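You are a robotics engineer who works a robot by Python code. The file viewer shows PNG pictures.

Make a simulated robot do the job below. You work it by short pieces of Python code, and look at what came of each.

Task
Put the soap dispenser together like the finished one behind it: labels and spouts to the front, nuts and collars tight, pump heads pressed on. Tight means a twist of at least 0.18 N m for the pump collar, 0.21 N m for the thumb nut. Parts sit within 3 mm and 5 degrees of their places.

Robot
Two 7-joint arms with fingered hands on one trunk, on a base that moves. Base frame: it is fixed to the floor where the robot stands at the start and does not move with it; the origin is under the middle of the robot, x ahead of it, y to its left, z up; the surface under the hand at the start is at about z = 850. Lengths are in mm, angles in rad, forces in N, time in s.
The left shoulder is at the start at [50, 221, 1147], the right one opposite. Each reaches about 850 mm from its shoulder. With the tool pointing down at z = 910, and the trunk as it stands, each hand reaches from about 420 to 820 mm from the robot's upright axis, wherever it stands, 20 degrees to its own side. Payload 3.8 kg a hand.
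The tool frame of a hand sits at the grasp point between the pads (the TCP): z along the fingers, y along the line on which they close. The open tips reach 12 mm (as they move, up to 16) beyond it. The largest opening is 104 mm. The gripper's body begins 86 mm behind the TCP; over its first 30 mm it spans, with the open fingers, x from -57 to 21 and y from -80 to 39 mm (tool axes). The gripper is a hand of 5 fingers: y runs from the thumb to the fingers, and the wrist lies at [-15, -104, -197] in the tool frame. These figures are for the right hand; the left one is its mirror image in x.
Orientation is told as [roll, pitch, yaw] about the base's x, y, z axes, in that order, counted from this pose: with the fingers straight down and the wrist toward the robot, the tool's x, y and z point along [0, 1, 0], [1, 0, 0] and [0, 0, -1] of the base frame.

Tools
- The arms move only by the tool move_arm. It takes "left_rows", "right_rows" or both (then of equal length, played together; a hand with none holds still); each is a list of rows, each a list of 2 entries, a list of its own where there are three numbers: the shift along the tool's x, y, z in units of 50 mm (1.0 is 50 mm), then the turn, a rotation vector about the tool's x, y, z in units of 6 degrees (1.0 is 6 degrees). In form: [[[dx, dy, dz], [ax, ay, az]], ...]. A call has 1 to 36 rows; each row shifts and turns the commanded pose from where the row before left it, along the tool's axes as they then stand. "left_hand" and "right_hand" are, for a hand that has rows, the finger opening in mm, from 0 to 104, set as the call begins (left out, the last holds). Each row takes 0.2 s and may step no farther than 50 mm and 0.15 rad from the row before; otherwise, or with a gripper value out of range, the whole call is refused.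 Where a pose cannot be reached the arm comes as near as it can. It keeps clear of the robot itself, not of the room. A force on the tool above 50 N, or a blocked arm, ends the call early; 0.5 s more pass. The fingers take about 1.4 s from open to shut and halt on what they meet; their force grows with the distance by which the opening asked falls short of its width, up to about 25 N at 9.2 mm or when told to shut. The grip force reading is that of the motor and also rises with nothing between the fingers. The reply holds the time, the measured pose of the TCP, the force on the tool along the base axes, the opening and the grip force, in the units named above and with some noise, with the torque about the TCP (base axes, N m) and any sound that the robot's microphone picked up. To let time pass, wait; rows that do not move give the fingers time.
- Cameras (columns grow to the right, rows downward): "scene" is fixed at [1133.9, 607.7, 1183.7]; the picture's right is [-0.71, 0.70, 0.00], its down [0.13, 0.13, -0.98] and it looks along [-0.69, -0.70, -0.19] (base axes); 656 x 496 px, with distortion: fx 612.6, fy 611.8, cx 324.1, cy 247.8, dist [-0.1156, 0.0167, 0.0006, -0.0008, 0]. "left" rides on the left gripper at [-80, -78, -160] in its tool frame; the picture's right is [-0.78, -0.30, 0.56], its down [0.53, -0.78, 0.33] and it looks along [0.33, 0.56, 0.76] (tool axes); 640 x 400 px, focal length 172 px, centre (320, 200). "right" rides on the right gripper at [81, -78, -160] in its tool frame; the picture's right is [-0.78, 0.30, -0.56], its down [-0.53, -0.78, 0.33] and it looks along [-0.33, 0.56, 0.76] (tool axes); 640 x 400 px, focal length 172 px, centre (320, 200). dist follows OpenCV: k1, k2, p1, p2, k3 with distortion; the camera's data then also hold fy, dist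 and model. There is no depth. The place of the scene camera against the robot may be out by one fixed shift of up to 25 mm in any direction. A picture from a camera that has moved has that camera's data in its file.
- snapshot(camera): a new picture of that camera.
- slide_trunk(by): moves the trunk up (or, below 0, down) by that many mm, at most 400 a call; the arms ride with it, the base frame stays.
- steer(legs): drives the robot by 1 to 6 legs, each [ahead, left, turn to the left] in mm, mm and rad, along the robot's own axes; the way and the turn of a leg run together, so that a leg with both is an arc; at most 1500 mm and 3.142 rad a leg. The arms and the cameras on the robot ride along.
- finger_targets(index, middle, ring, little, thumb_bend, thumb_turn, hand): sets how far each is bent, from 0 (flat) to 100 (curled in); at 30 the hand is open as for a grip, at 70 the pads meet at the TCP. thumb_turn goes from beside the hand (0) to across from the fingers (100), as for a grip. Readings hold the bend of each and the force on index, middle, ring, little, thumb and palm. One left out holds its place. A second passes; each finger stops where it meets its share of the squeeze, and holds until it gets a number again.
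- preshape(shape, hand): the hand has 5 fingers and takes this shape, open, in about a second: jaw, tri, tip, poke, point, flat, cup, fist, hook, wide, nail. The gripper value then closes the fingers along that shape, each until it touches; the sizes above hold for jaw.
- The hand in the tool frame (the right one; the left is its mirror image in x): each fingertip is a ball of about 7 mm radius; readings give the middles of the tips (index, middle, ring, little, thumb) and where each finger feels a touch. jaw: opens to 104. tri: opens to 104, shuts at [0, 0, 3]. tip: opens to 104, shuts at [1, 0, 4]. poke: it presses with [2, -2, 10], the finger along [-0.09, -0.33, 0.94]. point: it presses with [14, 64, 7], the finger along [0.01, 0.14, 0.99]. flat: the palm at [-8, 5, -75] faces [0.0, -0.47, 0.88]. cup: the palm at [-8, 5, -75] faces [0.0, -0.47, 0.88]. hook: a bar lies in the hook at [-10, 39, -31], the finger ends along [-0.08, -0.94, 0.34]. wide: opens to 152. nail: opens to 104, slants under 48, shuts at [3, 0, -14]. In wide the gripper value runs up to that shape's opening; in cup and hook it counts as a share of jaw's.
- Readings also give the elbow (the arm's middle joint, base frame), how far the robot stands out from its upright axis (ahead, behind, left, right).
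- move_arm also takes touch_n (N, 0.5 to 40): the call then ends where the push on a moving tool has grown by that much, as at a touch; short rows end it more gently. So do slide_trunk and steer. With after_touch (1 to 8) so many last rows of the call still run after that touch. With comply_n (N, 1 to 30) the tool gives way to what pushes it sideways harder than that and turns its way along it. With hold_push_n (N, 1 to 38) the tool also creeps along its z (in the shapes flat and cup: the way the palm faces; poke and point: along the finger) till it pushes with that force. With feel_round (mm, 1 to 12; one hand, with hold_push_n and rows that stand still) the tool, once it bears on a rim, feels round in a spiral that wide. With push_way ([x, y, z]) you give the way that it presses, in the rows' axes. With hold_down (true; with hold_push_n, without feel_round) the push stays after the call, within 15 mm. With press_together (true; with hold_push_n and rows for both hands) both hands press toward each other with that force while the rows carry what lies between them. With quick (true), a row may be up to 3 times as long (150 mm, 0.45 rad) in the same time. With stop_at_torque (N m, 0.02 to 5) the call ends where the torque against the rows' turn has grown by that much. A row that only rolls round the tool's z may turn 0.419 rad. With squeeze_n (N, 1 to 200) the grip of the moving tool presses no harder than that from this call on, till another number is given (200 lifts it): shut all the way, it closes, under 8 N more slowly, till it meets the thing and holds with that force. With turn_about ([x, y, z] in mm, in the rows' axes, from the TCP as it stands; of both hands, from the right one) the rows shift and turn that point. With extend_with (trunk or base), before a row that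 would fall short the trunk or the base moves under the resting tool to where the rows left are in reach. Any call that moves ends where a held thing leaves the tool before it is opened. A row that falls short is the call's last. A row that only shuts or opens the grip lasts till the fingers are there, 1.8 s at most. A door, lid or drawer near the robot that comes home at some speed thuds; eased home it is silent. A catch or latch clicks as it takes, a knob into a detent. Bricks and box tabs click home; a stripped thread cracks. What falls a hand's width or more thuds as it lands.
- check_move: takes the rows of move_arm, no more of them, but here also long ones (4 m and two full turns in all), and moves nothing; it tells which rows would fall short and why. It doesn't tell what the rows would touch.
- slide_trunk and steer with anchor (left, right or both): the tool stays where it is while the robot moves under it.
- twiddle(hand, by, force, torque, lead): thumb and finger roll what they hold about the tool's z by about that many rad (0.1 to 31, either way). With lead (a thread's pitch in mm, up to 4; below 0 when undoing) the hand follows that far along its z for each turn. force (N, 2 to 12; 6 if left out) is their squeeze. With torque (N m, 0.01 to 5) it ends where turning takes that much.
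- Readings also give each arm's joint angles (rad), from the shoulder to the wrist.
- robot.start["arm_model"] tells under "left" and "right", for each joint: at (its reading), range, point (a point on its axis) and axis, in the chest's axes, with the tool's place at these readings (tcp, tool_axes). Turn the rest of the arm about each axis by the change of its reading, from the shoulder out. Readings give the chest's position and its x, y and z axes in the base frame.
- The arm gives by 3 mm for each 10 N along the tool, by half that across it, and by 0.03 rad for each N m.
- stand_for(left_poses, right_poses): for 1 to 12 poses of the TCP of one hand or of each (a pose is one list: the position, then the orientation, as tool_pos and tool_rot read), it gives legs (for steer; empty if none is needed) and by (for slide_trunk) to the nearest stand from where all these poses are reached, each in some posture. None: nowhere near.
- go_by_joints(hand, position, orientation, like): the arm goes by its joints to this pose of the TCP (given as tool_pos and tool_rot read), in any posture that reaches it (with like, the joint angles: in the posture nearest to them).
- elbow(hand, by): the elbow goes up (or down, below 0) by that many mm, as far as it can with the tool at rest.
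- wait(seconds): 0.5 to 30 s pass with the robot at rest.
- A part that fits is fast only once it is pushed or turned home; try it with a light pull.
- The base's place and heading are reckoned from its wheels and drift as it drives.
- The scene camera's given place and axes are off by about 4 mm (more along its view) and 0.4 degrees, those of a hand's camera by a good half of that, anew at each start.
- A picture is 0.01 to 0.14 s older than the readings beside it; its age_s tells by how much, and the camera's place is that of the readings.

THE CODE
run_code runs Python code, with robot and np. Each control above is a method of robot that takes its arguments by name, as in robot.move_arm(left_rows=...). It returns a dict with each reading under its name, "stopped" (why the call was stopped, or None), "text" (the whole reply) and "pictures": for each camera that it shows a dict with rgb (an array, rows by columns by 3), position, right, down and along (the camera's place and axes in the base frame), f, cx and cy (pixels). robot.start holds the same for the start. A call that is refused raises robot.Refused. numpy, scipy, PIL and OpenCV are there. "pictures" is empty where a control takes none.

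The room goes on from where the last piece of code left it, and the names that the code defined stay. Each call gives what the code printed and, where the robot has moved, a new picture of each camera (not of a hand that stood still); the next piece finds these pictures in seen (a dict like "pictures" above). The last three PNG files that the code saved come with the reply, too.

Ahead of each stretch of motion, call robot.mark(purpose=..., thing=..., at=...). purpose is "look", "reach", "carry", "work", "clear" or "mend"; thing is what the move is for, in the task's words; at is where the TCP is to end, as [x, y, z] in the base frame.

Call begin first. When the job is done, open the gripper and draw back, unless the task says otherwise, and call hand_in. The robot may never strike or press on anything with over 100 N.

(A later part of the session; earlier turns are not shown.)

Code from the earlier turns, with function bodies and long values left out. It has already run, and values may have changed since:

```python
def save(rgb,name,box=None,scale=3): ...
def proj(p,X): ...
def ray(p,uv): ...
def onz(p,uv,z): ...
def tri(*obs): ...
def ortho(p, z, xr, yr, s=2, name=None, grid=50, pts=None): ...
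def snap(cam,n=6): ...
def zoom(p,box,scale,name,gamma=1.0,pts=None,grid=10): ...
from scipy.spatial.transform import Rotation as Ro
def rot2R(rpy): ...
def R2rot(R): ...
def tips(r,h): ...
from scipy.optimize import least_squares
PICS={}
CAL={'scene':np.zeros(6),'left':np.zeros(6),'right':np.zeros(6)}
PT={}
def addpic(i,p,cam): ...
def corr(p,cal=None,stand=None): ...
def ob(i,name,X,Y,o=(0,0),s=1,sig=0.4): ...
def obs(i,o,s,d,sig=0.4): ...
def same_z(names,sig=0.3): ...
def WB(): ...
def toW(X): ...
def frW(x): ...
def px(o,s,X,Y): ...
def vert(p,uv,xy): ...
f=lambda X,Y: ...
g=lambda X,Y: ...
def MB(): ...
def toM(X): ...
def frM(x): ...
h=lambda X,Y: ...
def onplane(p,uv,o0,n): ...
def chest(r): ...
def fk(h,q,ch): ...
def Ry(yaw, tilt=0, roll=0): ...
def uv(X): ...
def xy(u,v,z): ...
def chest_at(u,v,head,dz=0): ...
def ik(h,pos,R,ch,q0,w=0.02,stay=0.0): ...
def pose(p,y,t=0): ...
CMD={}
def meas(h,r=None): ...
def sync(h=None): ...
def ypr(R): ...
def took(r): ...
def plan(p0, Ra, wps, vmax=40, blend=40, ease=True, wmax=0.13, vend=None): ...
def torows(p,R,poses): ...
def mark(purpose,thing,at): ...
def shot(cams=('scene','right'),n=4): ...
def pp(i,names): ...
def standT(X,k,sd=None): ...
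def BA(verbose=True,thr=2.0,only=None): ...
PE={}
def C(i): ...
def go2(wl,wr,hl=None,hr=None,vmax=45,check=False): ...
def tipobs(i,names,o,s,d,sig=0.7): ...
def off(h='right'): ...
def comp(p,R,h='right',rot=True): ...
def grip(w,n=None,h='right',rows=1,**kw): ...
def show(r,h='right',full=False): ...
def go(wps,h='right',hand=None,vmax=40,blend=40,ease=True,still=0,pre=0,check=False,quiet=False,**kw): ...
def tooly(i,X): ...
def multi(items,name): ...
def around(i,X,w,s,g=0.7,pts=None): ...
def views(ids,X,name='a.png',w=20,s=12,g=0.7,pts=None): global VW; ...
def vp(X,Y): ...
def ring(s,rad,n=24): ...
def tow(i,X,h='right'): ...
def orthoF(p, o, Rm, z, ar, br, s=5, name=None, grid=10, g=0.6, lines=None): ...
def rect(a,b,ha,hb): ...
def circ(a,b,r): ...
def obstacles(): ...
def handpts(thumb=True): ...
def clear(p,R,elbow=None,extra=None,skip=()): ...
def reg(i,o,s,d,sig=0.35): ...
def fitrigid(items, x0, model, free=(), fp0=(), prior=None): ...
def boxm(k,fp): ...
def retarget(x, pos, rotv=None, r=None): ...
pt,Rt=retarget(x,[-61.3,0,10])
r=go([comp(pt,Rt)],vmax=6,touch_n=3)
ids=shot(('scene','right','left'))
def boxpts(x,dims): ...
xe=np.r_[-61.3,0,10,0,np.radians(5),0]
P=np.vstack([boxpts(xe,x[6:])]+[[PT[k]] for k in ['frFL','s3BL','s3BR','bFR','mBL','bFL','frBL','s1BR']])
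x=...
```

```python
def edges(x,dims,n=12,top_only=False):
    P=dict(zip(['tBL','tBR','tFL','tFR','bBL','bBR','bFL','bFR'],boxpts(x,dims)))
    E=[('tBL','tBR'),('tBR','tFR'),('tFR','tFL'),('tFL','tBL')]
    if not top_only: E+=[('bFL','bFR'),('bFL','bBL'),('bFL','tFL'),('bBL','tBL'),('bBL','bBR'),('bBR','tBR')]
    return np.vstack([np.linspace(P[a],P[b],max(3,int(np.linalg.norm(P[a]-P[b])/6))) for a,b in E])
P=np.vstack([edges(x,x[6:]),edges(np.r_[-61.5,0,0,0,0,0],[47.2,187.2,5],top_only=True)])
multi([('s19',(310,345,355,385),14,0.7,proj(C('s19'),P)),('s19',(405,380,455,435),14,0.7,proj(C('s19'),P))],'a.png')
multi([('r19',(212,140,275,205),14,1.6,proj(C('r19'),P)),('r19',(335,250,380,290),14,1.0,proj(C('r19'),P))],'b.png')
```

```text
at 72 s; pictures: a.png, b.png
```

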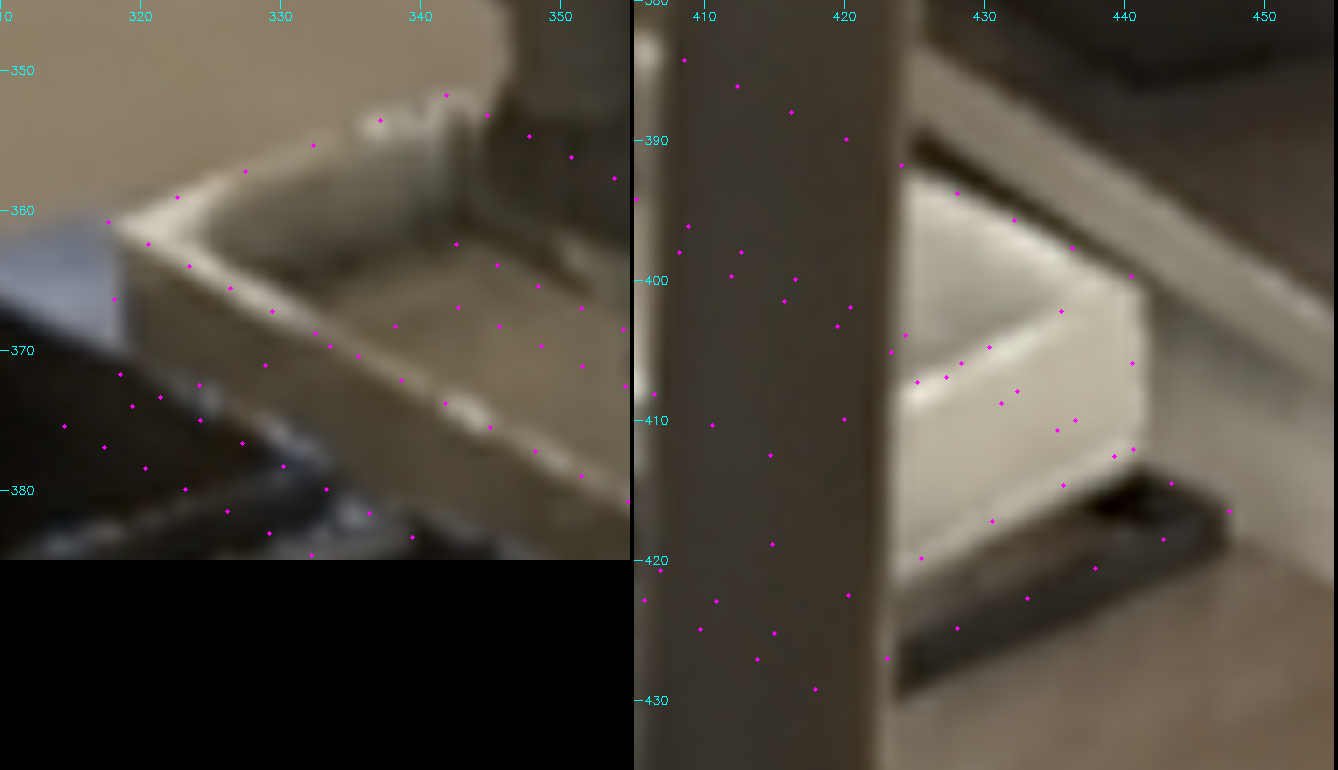

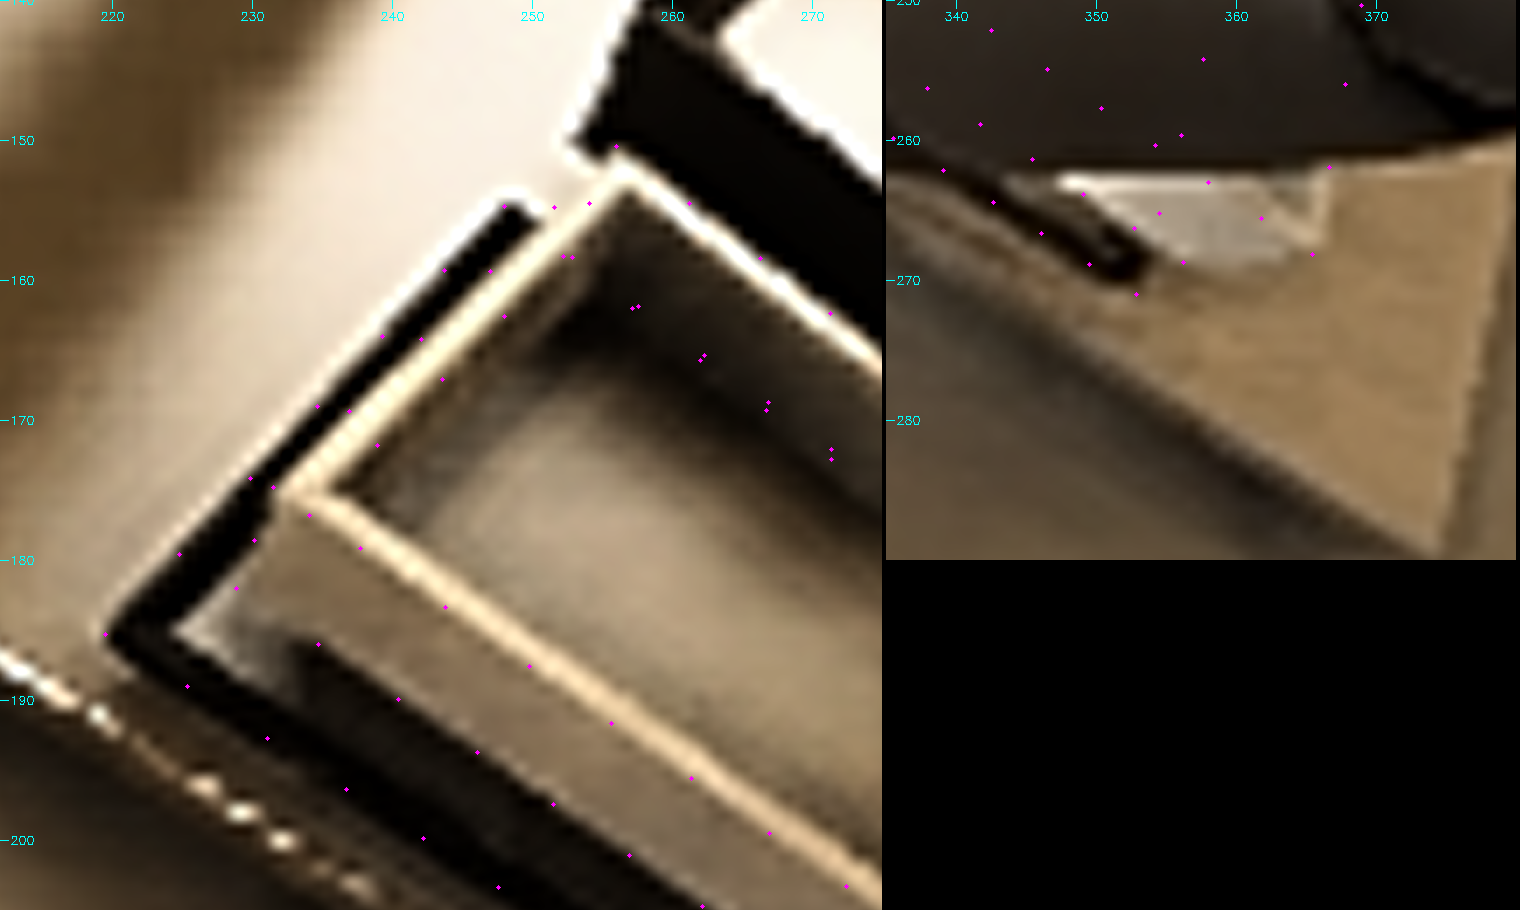

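```python
pt,Rt=retarget(x,[-61.2,-0.2,8.5],[-0.3,5,0]); a,Ra=comp(pt,Rt)
r=go([(a,Ra),(a+[0,0,-13],Ra)],vmax=2,ease=False,blend=0,touch_n=5); show(r,'right',True)
ids=shot(('scene','right','left'))
P=np.vstack([edges(np.r_[-61.5,0,0,0,0,0],[39.7,179.7,15.6],top_only=True),edges(np.r_[-61.5,0,0,0,0,0],[47.2,187.2,5],top_only=True)])
zoom(C(ids[0]),(290,330,480,450),8,'a.png',0.7,pts=proj(C(ids[0]),P))
zoom(C(ids[1]),(200,130,390,300),7,'b.png',1.0)
zoom(C(ids[2]),(260,50,370,160),8,'c.png',0.7);
```

```text
t=73.8 right pos [607.6 157.9 879.9] yaw/tilt/roll [-2.18  3.84  0.46] F [0.0, 0.2, 1.3] T [0.0, -0.05, 0.02] open 0.2 grip 14.9 ff [7.9, 7.7, 0.1, 0.0, 15.4, 0.1] elbow [308.2, -109.1, 1113.8] stopped=stopped in row 7 (right hand): the force on the tool changed by as much as was asked; the commanded pose now lies on the row's line, as far along as the tool got
    cmd-meas [-0.2 -0.8  0. ] [ 0.03  0.05 -0.1 ] rows 8
t=73.8 right pos [607.6 157.9 879.9] yaw/tilt/roll [-2.18  3.84  0.46] F [0.0, 0.2, 1.3] T [0.0, -0.05, 0.02] open 0.2 grip 14.9 ff [7.9, 7.7, 0.1, 0.0, 15.4, 0.1] elbow [308.2, -109.1, 1113.8] stopped=stopped in row 7 (right hand): the force on the tool changed by as much as was asked; the commanded pose now lies on the row's line, as far along as the tool got
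    {'right_touch': [[7.6, 2.3, 3.8], [-12.4, -1.1, 2.3], None, None, [-1.8, -2.4, 2.8]]}
    tips [[6.4, 6.1, 2.4], [-12.3, 3.4, 2.7], [-24.9, -4.3, -64.7], [-38.0, -4.9, -70.2], [0.6, -8.1, 2.6]] q [1.038, 0.508, -1.292, 1.539, 0.565, -1.232, 1.108] chest [40.8, 228.0, 1253.9]
pics ['s20', 'r20', 'l20']
at 74 s; pictures: scene, right, a.png, b.png, c.png
```

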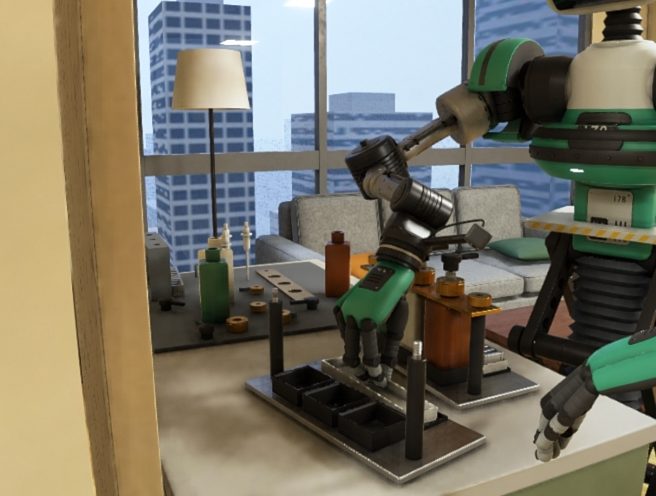

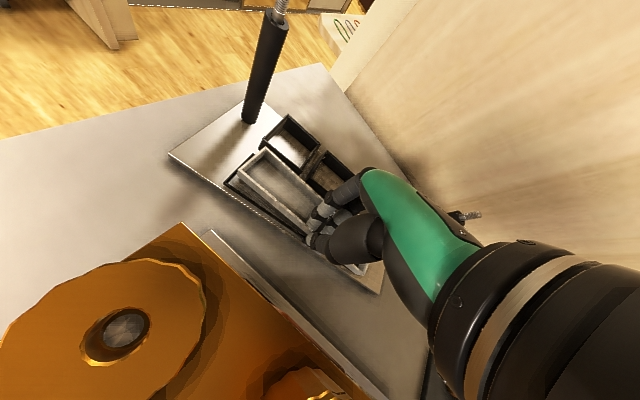

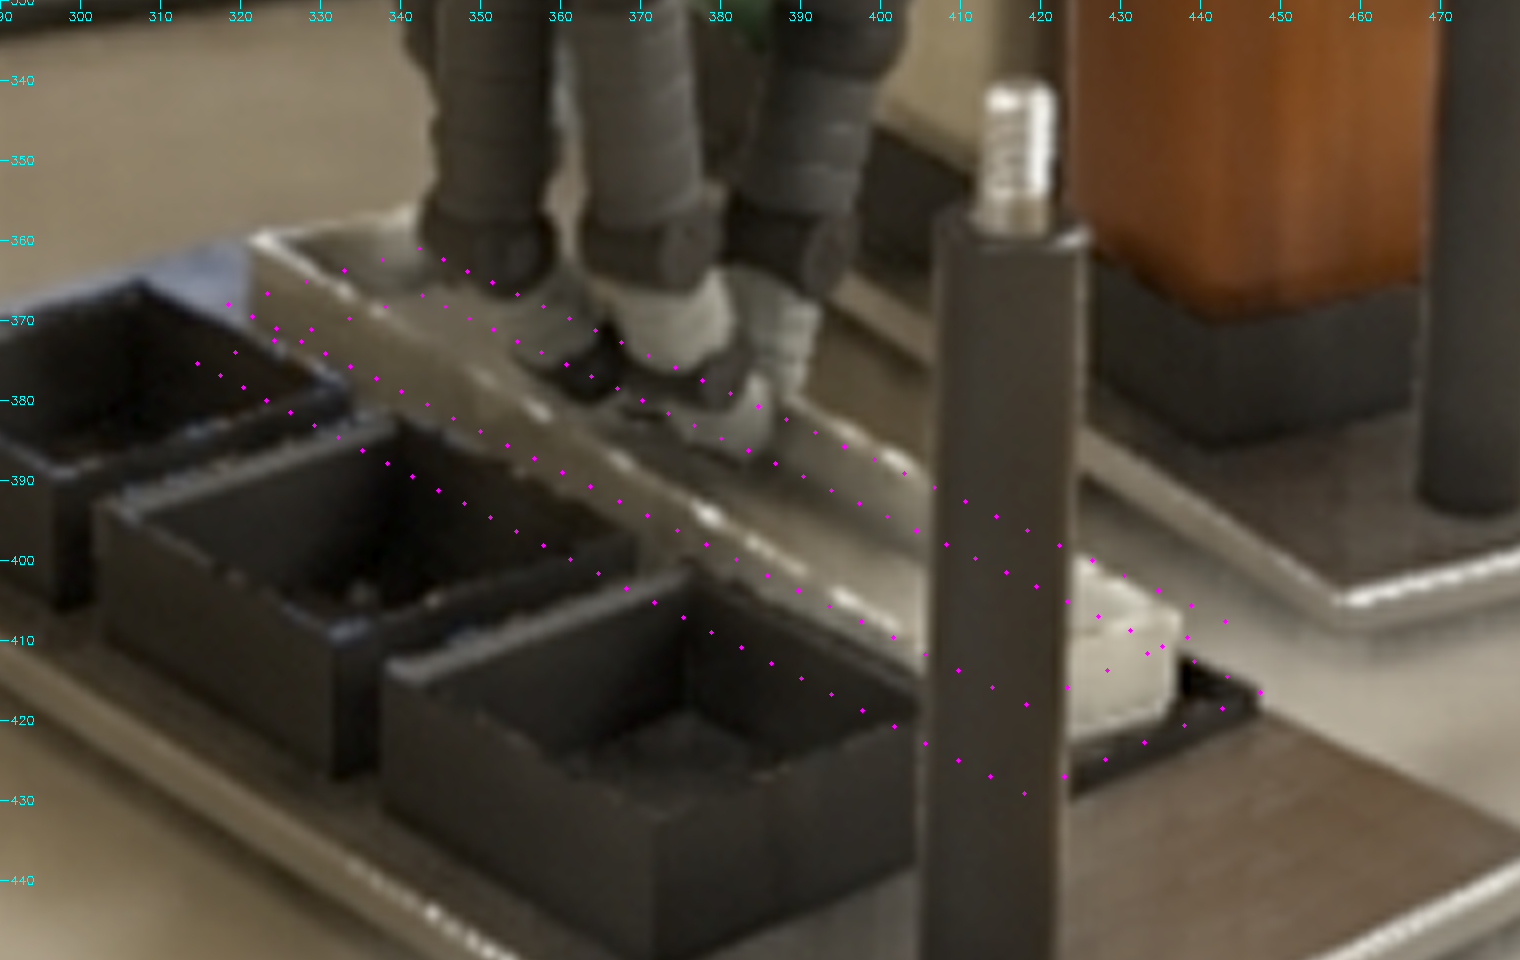

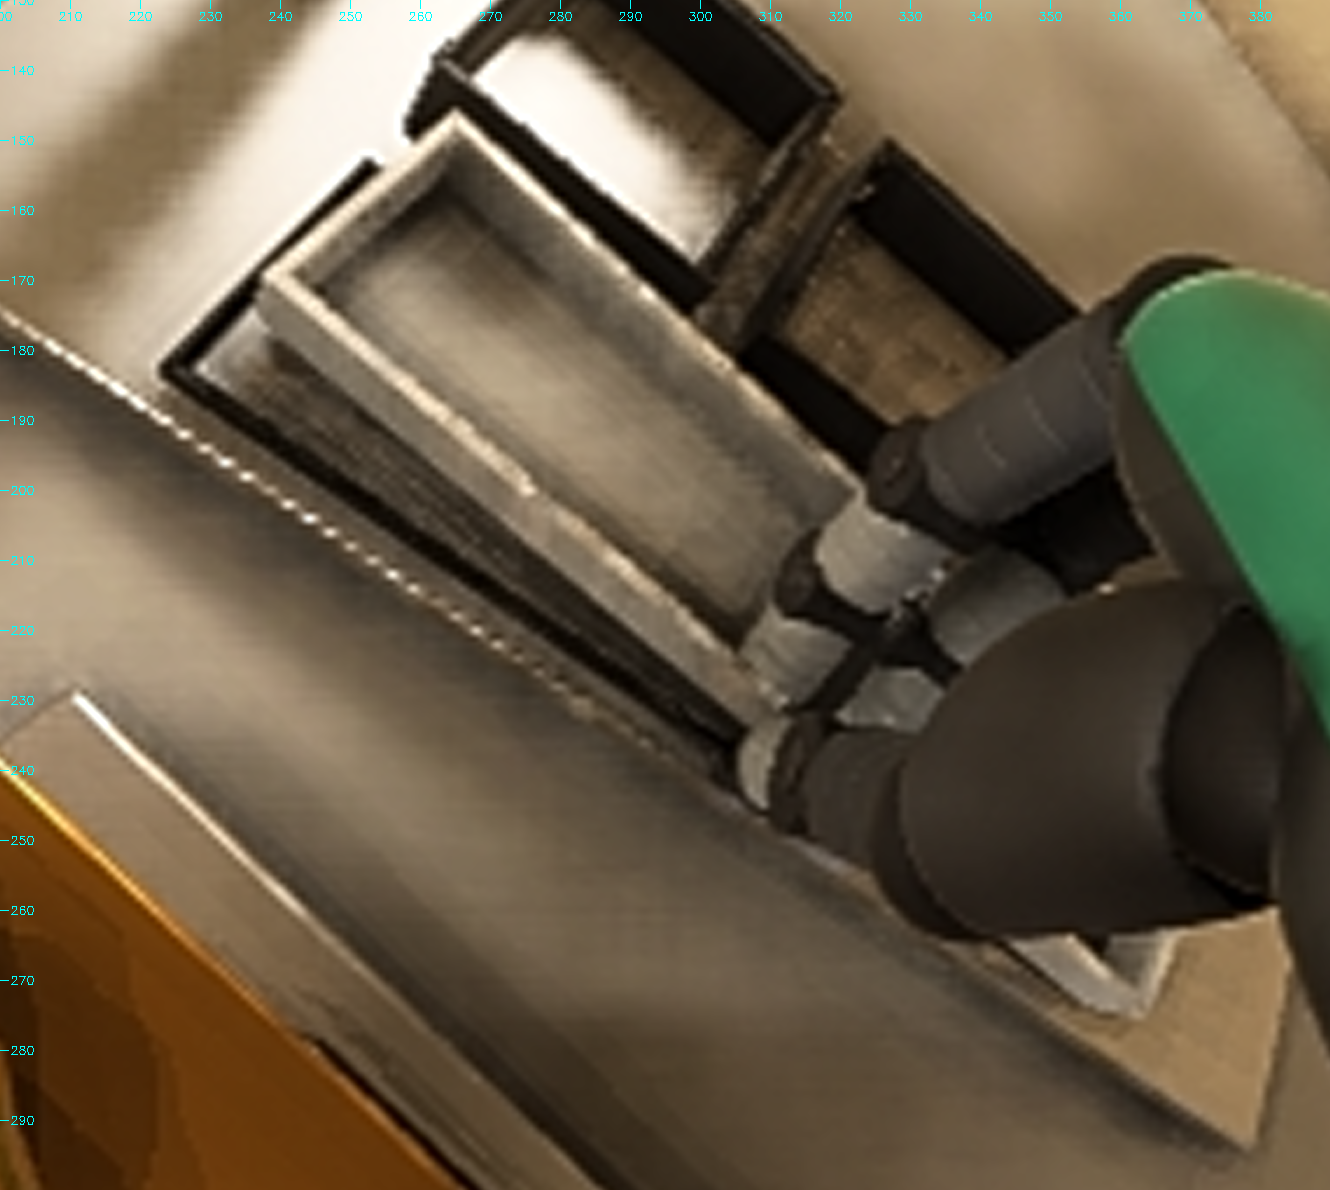

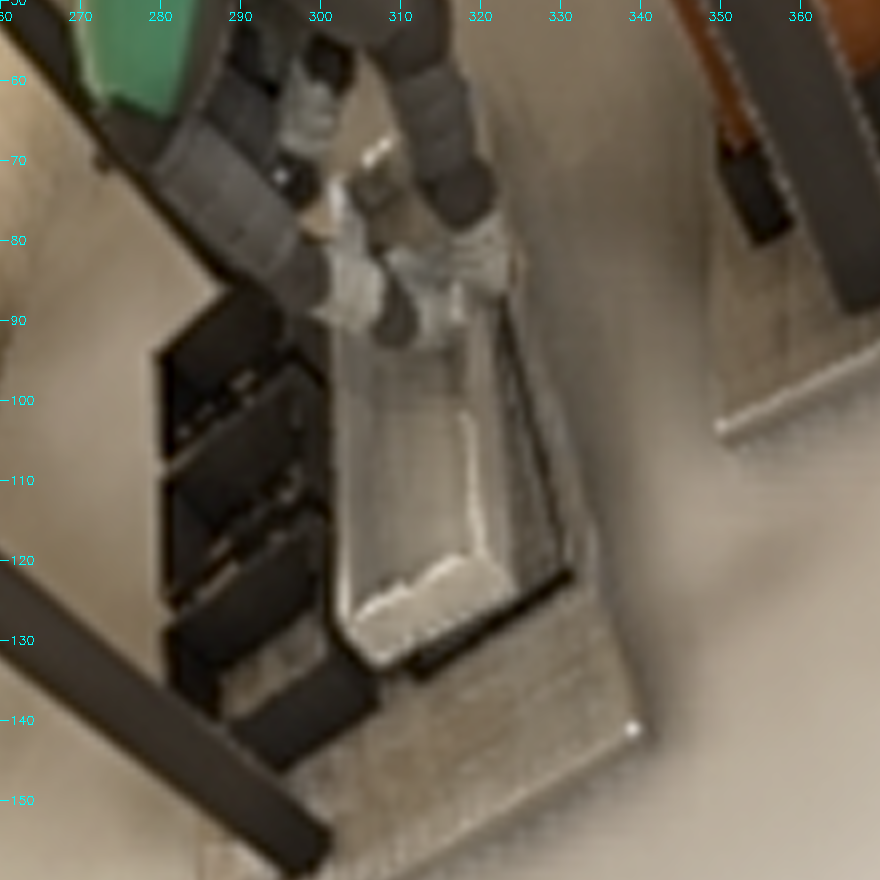

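```python
reg('r20',(200,130),7,dict(frFL=(159,371),s3BR=(841,98),bFR=(1253,1150),mBL=(77,693),frBL=(370,158),s3FL=(434,60)))
reg('l20',(260,50),8,dict(bFL=(636,729),frFL=(576,574),frBL=(417,683),mBL=(718,426),s1BR=(154,352)))
x=fitrigid([('s20',(290,330),8,dict(tBR=(249,238),tFL=(1181,618),bFL=(1172,712,0.8))),
 ('r20',(200,130),7,dict(tBL=(456,110),tFL=(262,280),bFL=(256,322),tFR=(1140,1018,0.7))),
 ('l20',(260,50),8,dict(tBL=(338,622),tFL=(482,545),bFL=(516,588),bBL=(380,669),tBR=(332,178,0.8)))],[-61,0,5,0,0,0],boxm,fp0=[40,180,15.5],prior=lambda x:(x[6:]-[39.7,180,15.5])/0.4)
print(toW(boxpts(x,x[6:])), toW(meas('right')[0]))
```

```text
r20 reg [ 0.09 -0.12 -0.16] [-0.02  0.02  0.23] res [[0.7, -0.2], [0.9, 0.5], [-0.1, 0.0], [-0.1, -0.2], [-1.6, 0.1], [0.2, -0.2]]
l20 reg [-0.47 -0.55  0.1 ] [ 0.13 -0.15  0.03] res [[0.5, -0.4], [-0.6, -0.5], [-0.6, -0.3], [-0.1, 0.7], [0.6, 0.1]]
pos W [-58.91  -2.16   6.78] rot(a,b,z) deg [-0.6  -4.9  -5.19] params [ 40.02 179.98  15.45] res/sig [-0.  -0.3 -0.8 -2.2 -0.9  0.4  0.1  0.4  0.2 -0.3 -0.4 -1.1  0.4 -0.   1.9  0.1  1.8  0.8  0.9  1.9 -0.4 -1.5  0.3  1.4  0.8 -0.  -0.1]
[[-32.21  85.88  23.3 ]
 [-48.54 -93.36  24.49]
 [-71.92  89.47  19.86]
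 [-88.24 -89.76  21.05]
 [-30.9   85.66   7.9 ]
 [-47.22 -93.58   9.09]
 [-70.6   89.25   4.46]
 [-86.93 -89.98   5.66]] [-77.54 -10.13  21.1 ]
at 74 s; pictures: none, as the robot has not moved
```

```python
mark('mend','drip tray',frW([-80,-9,16]))
pt,Rt=retarget(x,[-58.6,-1.8,9.0]); a,Ra=comp(pt,Rt)
r=go([(a,Ra),(a+[0,0,-6.5],Ra)],vmax=2.2,ease=False,blend=0,touch_n=4); show(r,'right',True); print(toW(meas('right')[0]))
ids=shot(('scene','right','left'))
def traypics(ids):
    P=np.vstack([edges(np.r_[-61.5,0,0,0,0,0],[39.7,179.7,15.6],top_only=True)])
    zoom(C(ids[0]),(290,330,480,450),8,'a.png',0.7,pts=proj(C(ids[0]),P))
    zoom(C(ids[1]),(200,130,390,300),7,'b.png',1.0)
    zoom(C(ids[2]),(260,50,370,160),8,'c.png',0.7)
traypics(ids)
```

```text
t=75.6 right pos [608.3 155.3 878.4] yaw/tilt/roll [2.92 3.95 0.4 ] F [-0.7, 0.2, 1.4] T [-0.01, 0.01, -0.02] open 0.2 grip 15.3 ff [7.1, 7.9, 0.1, 0.0, 15.6, 0.1] elbow [305.1, -116.8, 1114.6] stopped=stopped in row 5 (right hand): the force on the tool changed by as much as was asked; the commanded pose now lies on the row's line, as far along as the tool got
    cmd-meas [0.  0.4 0. ] [ 0.09 -0.06 -0.01] rows 5
t=75.6 right pos [608.3 155.3 878.4] yaw/tilt/roll [2.92 3.95 0.4 ] F [-0.7, 0.2, 1.4] T [-0.01, 0.01, -0.02] open 0.2 grip 15.3 ff [7.1, 7.9, 0.1, 0.0, 15.6, 0.1] elbow [305.1, -116.8, 1114.6] stopped=stopped in row 5 (right hand): the force on the tool changed by as much as was asked; the commanded pose now lies on the row's line, as far along as the tool got
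    {'right_touch': [[7.9, 2.2, 3.6], [-11.8, -1.7, 3.1], None, None, [-2.5, -2.5, 3.1]]}
    tips [[6.4, 6.1, 2.4], [-12.3, 3.4, 2.7], [-24.9, -4.3, -64.7], [-38.0, -4.9, -70.2], [-1.2, -8.4, 2.5]] q [1.038, 0.529, -1.292, 1.539, 0.602, -1.175, 1.011] chest [40.6, 228.1, 1253.9]
[-76.53 -12.63  19.6 ]
pics ['s21', 'r21', 'l21']
at 76 s; pictures: scene, right, a.png, b.png, c.png
```

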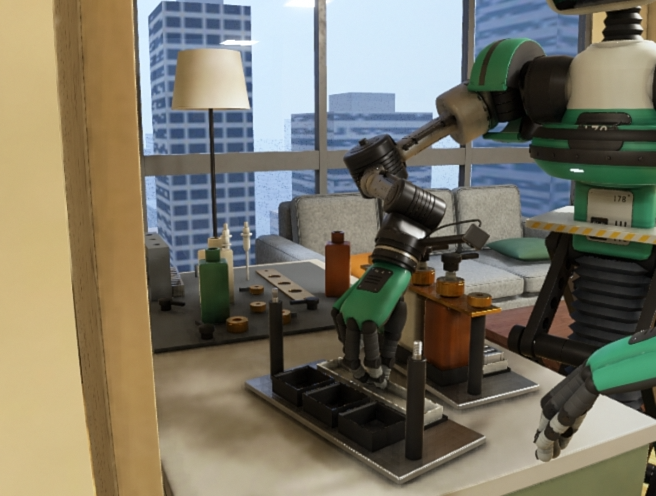

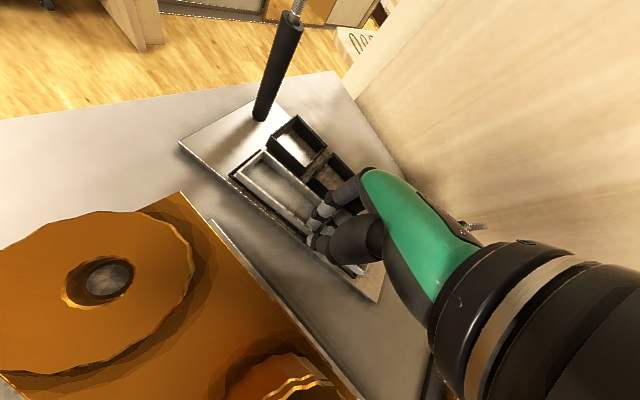

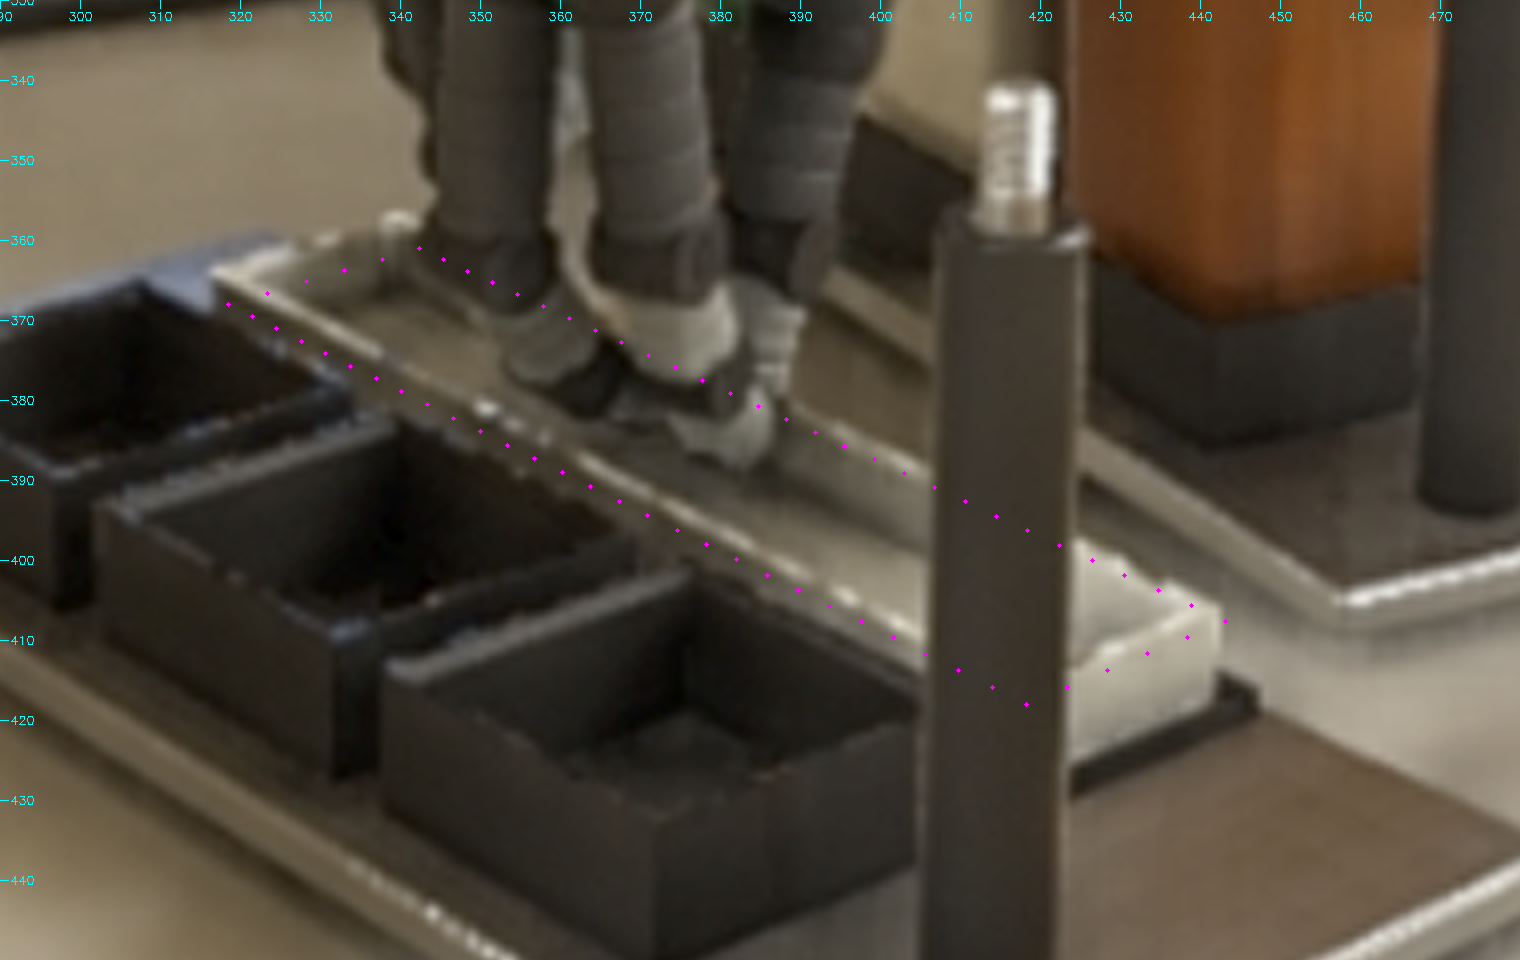

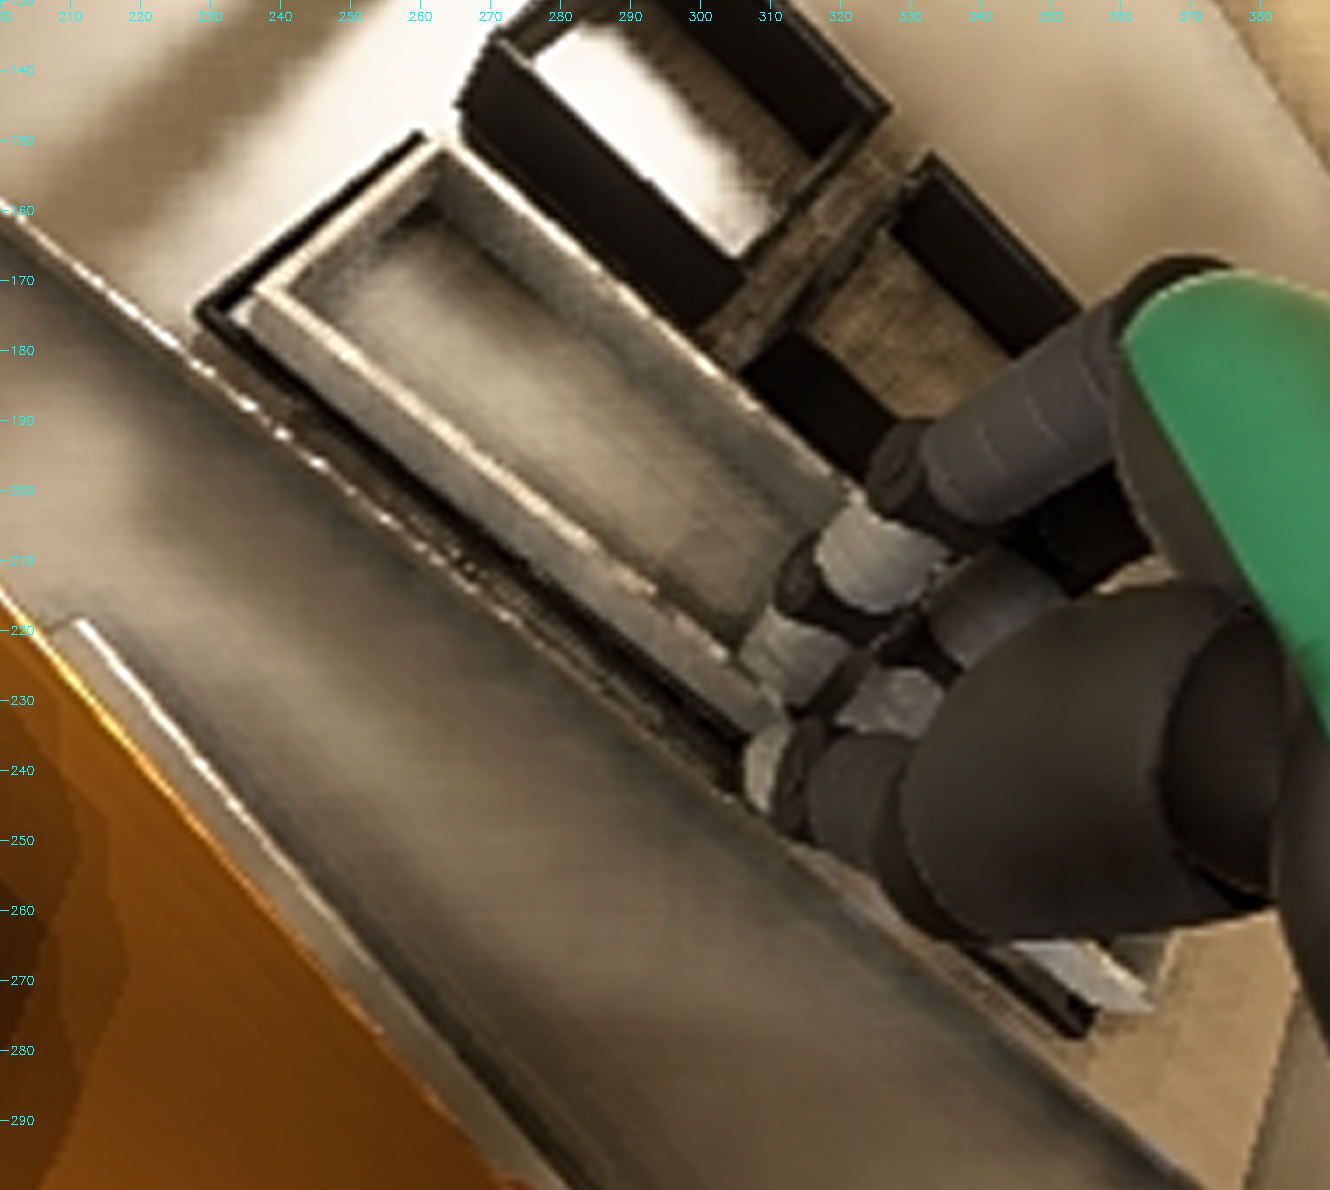

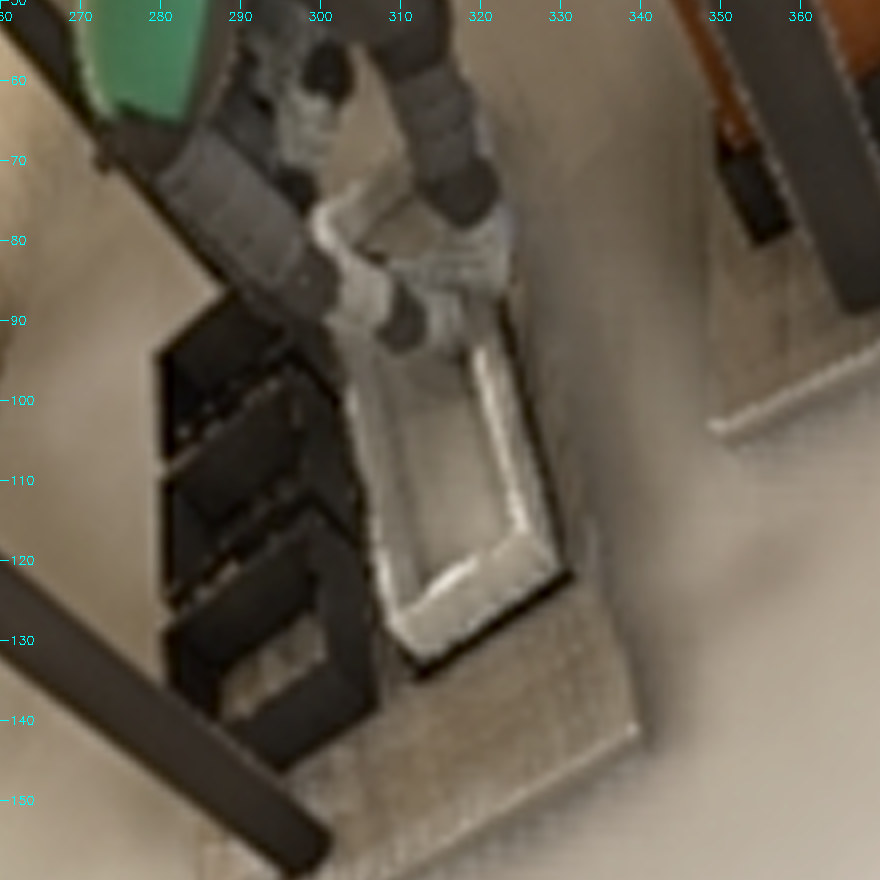

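```python
reg('r21',(200,130),7,dict(frFL=(192,310),s3BR=(893,106),mBL=(82,620),frBL=(417,130),s3FL=(496,33),frFR=(1082,1042)))
reg('l21',(260,50),8,dict(bFL=(636,729),frFL=(576,574),frBL=(417,683),mBL=(716,426),s1BR=(154,352)))
x=fitrigid([('s21',(290,330),8,dict(tBR=(208,272),tFL=(1222,611),tFR=(402,211,0.8))),
 ('r21',(200,130),7,dict(tBL=(443,137),tFL=(252,286),bFL=(247,328),tFR=(1156,1011,0.7))),
 ('l21',(260,50),8,dict(tBL=(386,625),tFL=(526,522),bFL=(561,566,0.8),tBR=(313,207,0.8)))],[-61,0,5,0,0,0],boxm,fp0=[40,180,15.5],prior=lambda x:(x[6:]-[39.7,180,15.5])/0.4)
print(toW(boxpts(x,x[6:])), toW(meas('right')[0]))
```

```text
r21 reg [ 0.13 -0.15  0.04] [-0.1   0.04  0.11] res [[1.0, 0.1], [0.5, 0.9], [-0.3, -0.3], [-0.9, -0.4], [-0.4, -0.1], [0.2, -0.1]]
l21 reg [-0.46 -0.52  0.08] [ 0.12 -0.15  0.04] res [[0.4, -0.4], [-0.7, -0.5], [-0.6, -0.3], [0.1, 0.7], [0.6, 0.1]]
pos W [-60.43  -1.96   4.08] rot(a,b,z) deg [-1.46 -0.14  0.88] params [ 39.78 180.07  15.2 ] res/sig [ 0.9 -0.5 -1.1 -1.2 -0.3  0.6 -0.1 -4.1  1.7  0.1 -1.   1.3  0.6  0.3  1.9 -0.   0.8  1.8  0.2  0.8  0.6  2.1  0.2  0.2 -0.7]
[[-41.97  88.73  17.04]
 [-39.21 -91.27  21.62]
 [-81.74  88.11  16.95]
 [-78.98 -91.88  21.53]
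 [-41.93  88.34   1.84]
 [-39.17 -91.65   6.42]
 [-81.7   87.73   1.75]
 [-78.94 -92.26   6.33]] [-76.53 -12.63  19.6 ]
at 76 s; pictures: none, as the robot has not moved
```

```python
o,Rw=WB(); p,R=CMD['right']; Rn=Ro.from_euler('z',-1.0,degrees=True).as_matrix()@R
d=Rw@[-1.8,2.6,0]
r=go([(p+d,Rn),(p+d+[0,0,-5],Rn)],vmax=1.3,ease=False,blend=0,touch_n=6); show(r,'right',True); print(toW(meas('right')[0]))
ids=shot(('scene','right','left')); traypics(ids)
```

```text
t=77.3 right pos [608.1 157.9 874.1] yaw/tilt/roll [1.83 3.9  0.46] F [-1.2, -0.7, 5.2] T [-0.03, 0.03, -0.05] open 0.2 grip 15.1 ff [9.0, 7.0, 0.0, 0.0, 17.0, 0.1] elbow [307.4, -113.1, 1111.0] stopped=None
    cmd-meas [-1.2  0.6 -0.7] [ 0.03 -0.01  0.08] rows 7
t=77.3 right pos [608.1 157.9 874.1] yaw/tilt/roll [1.83 3.9  0.46] F [-1.2, -0.7, 5.2] T [-0.03, 0.03, -0.05] open 0.2 grip 15.1 ff [9.0, 7.0, 0.0, 0.0, 17.0, 0.1] elbow [307.4, -113.1, 1111.0] stopped=None
    {'right_touch': [[9.2, 0.9, 3.3], [-12.2, -2.2, 2.6], None, None, [-2.3, -2.9, 2.7]]}
    tips [[8.5, 6.4, 3.1], [-12.3, 3.4, 2.7], [-24.9, -4.3, -64.7], [-38.0, -4.9, -70.2], [-1.8, -8.0, 4.2]] q [1.031, 0.517, -1.292, 1.531, 0.583, -1.182, 1.035] chest [40.5, 227.9, 1254.0]
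[-77.04 -10.07  15.3 ]
pics ['s22', 'r22', 'l22']
at 77 s; pictures: scene, right, a.png, b.png, c.png
```

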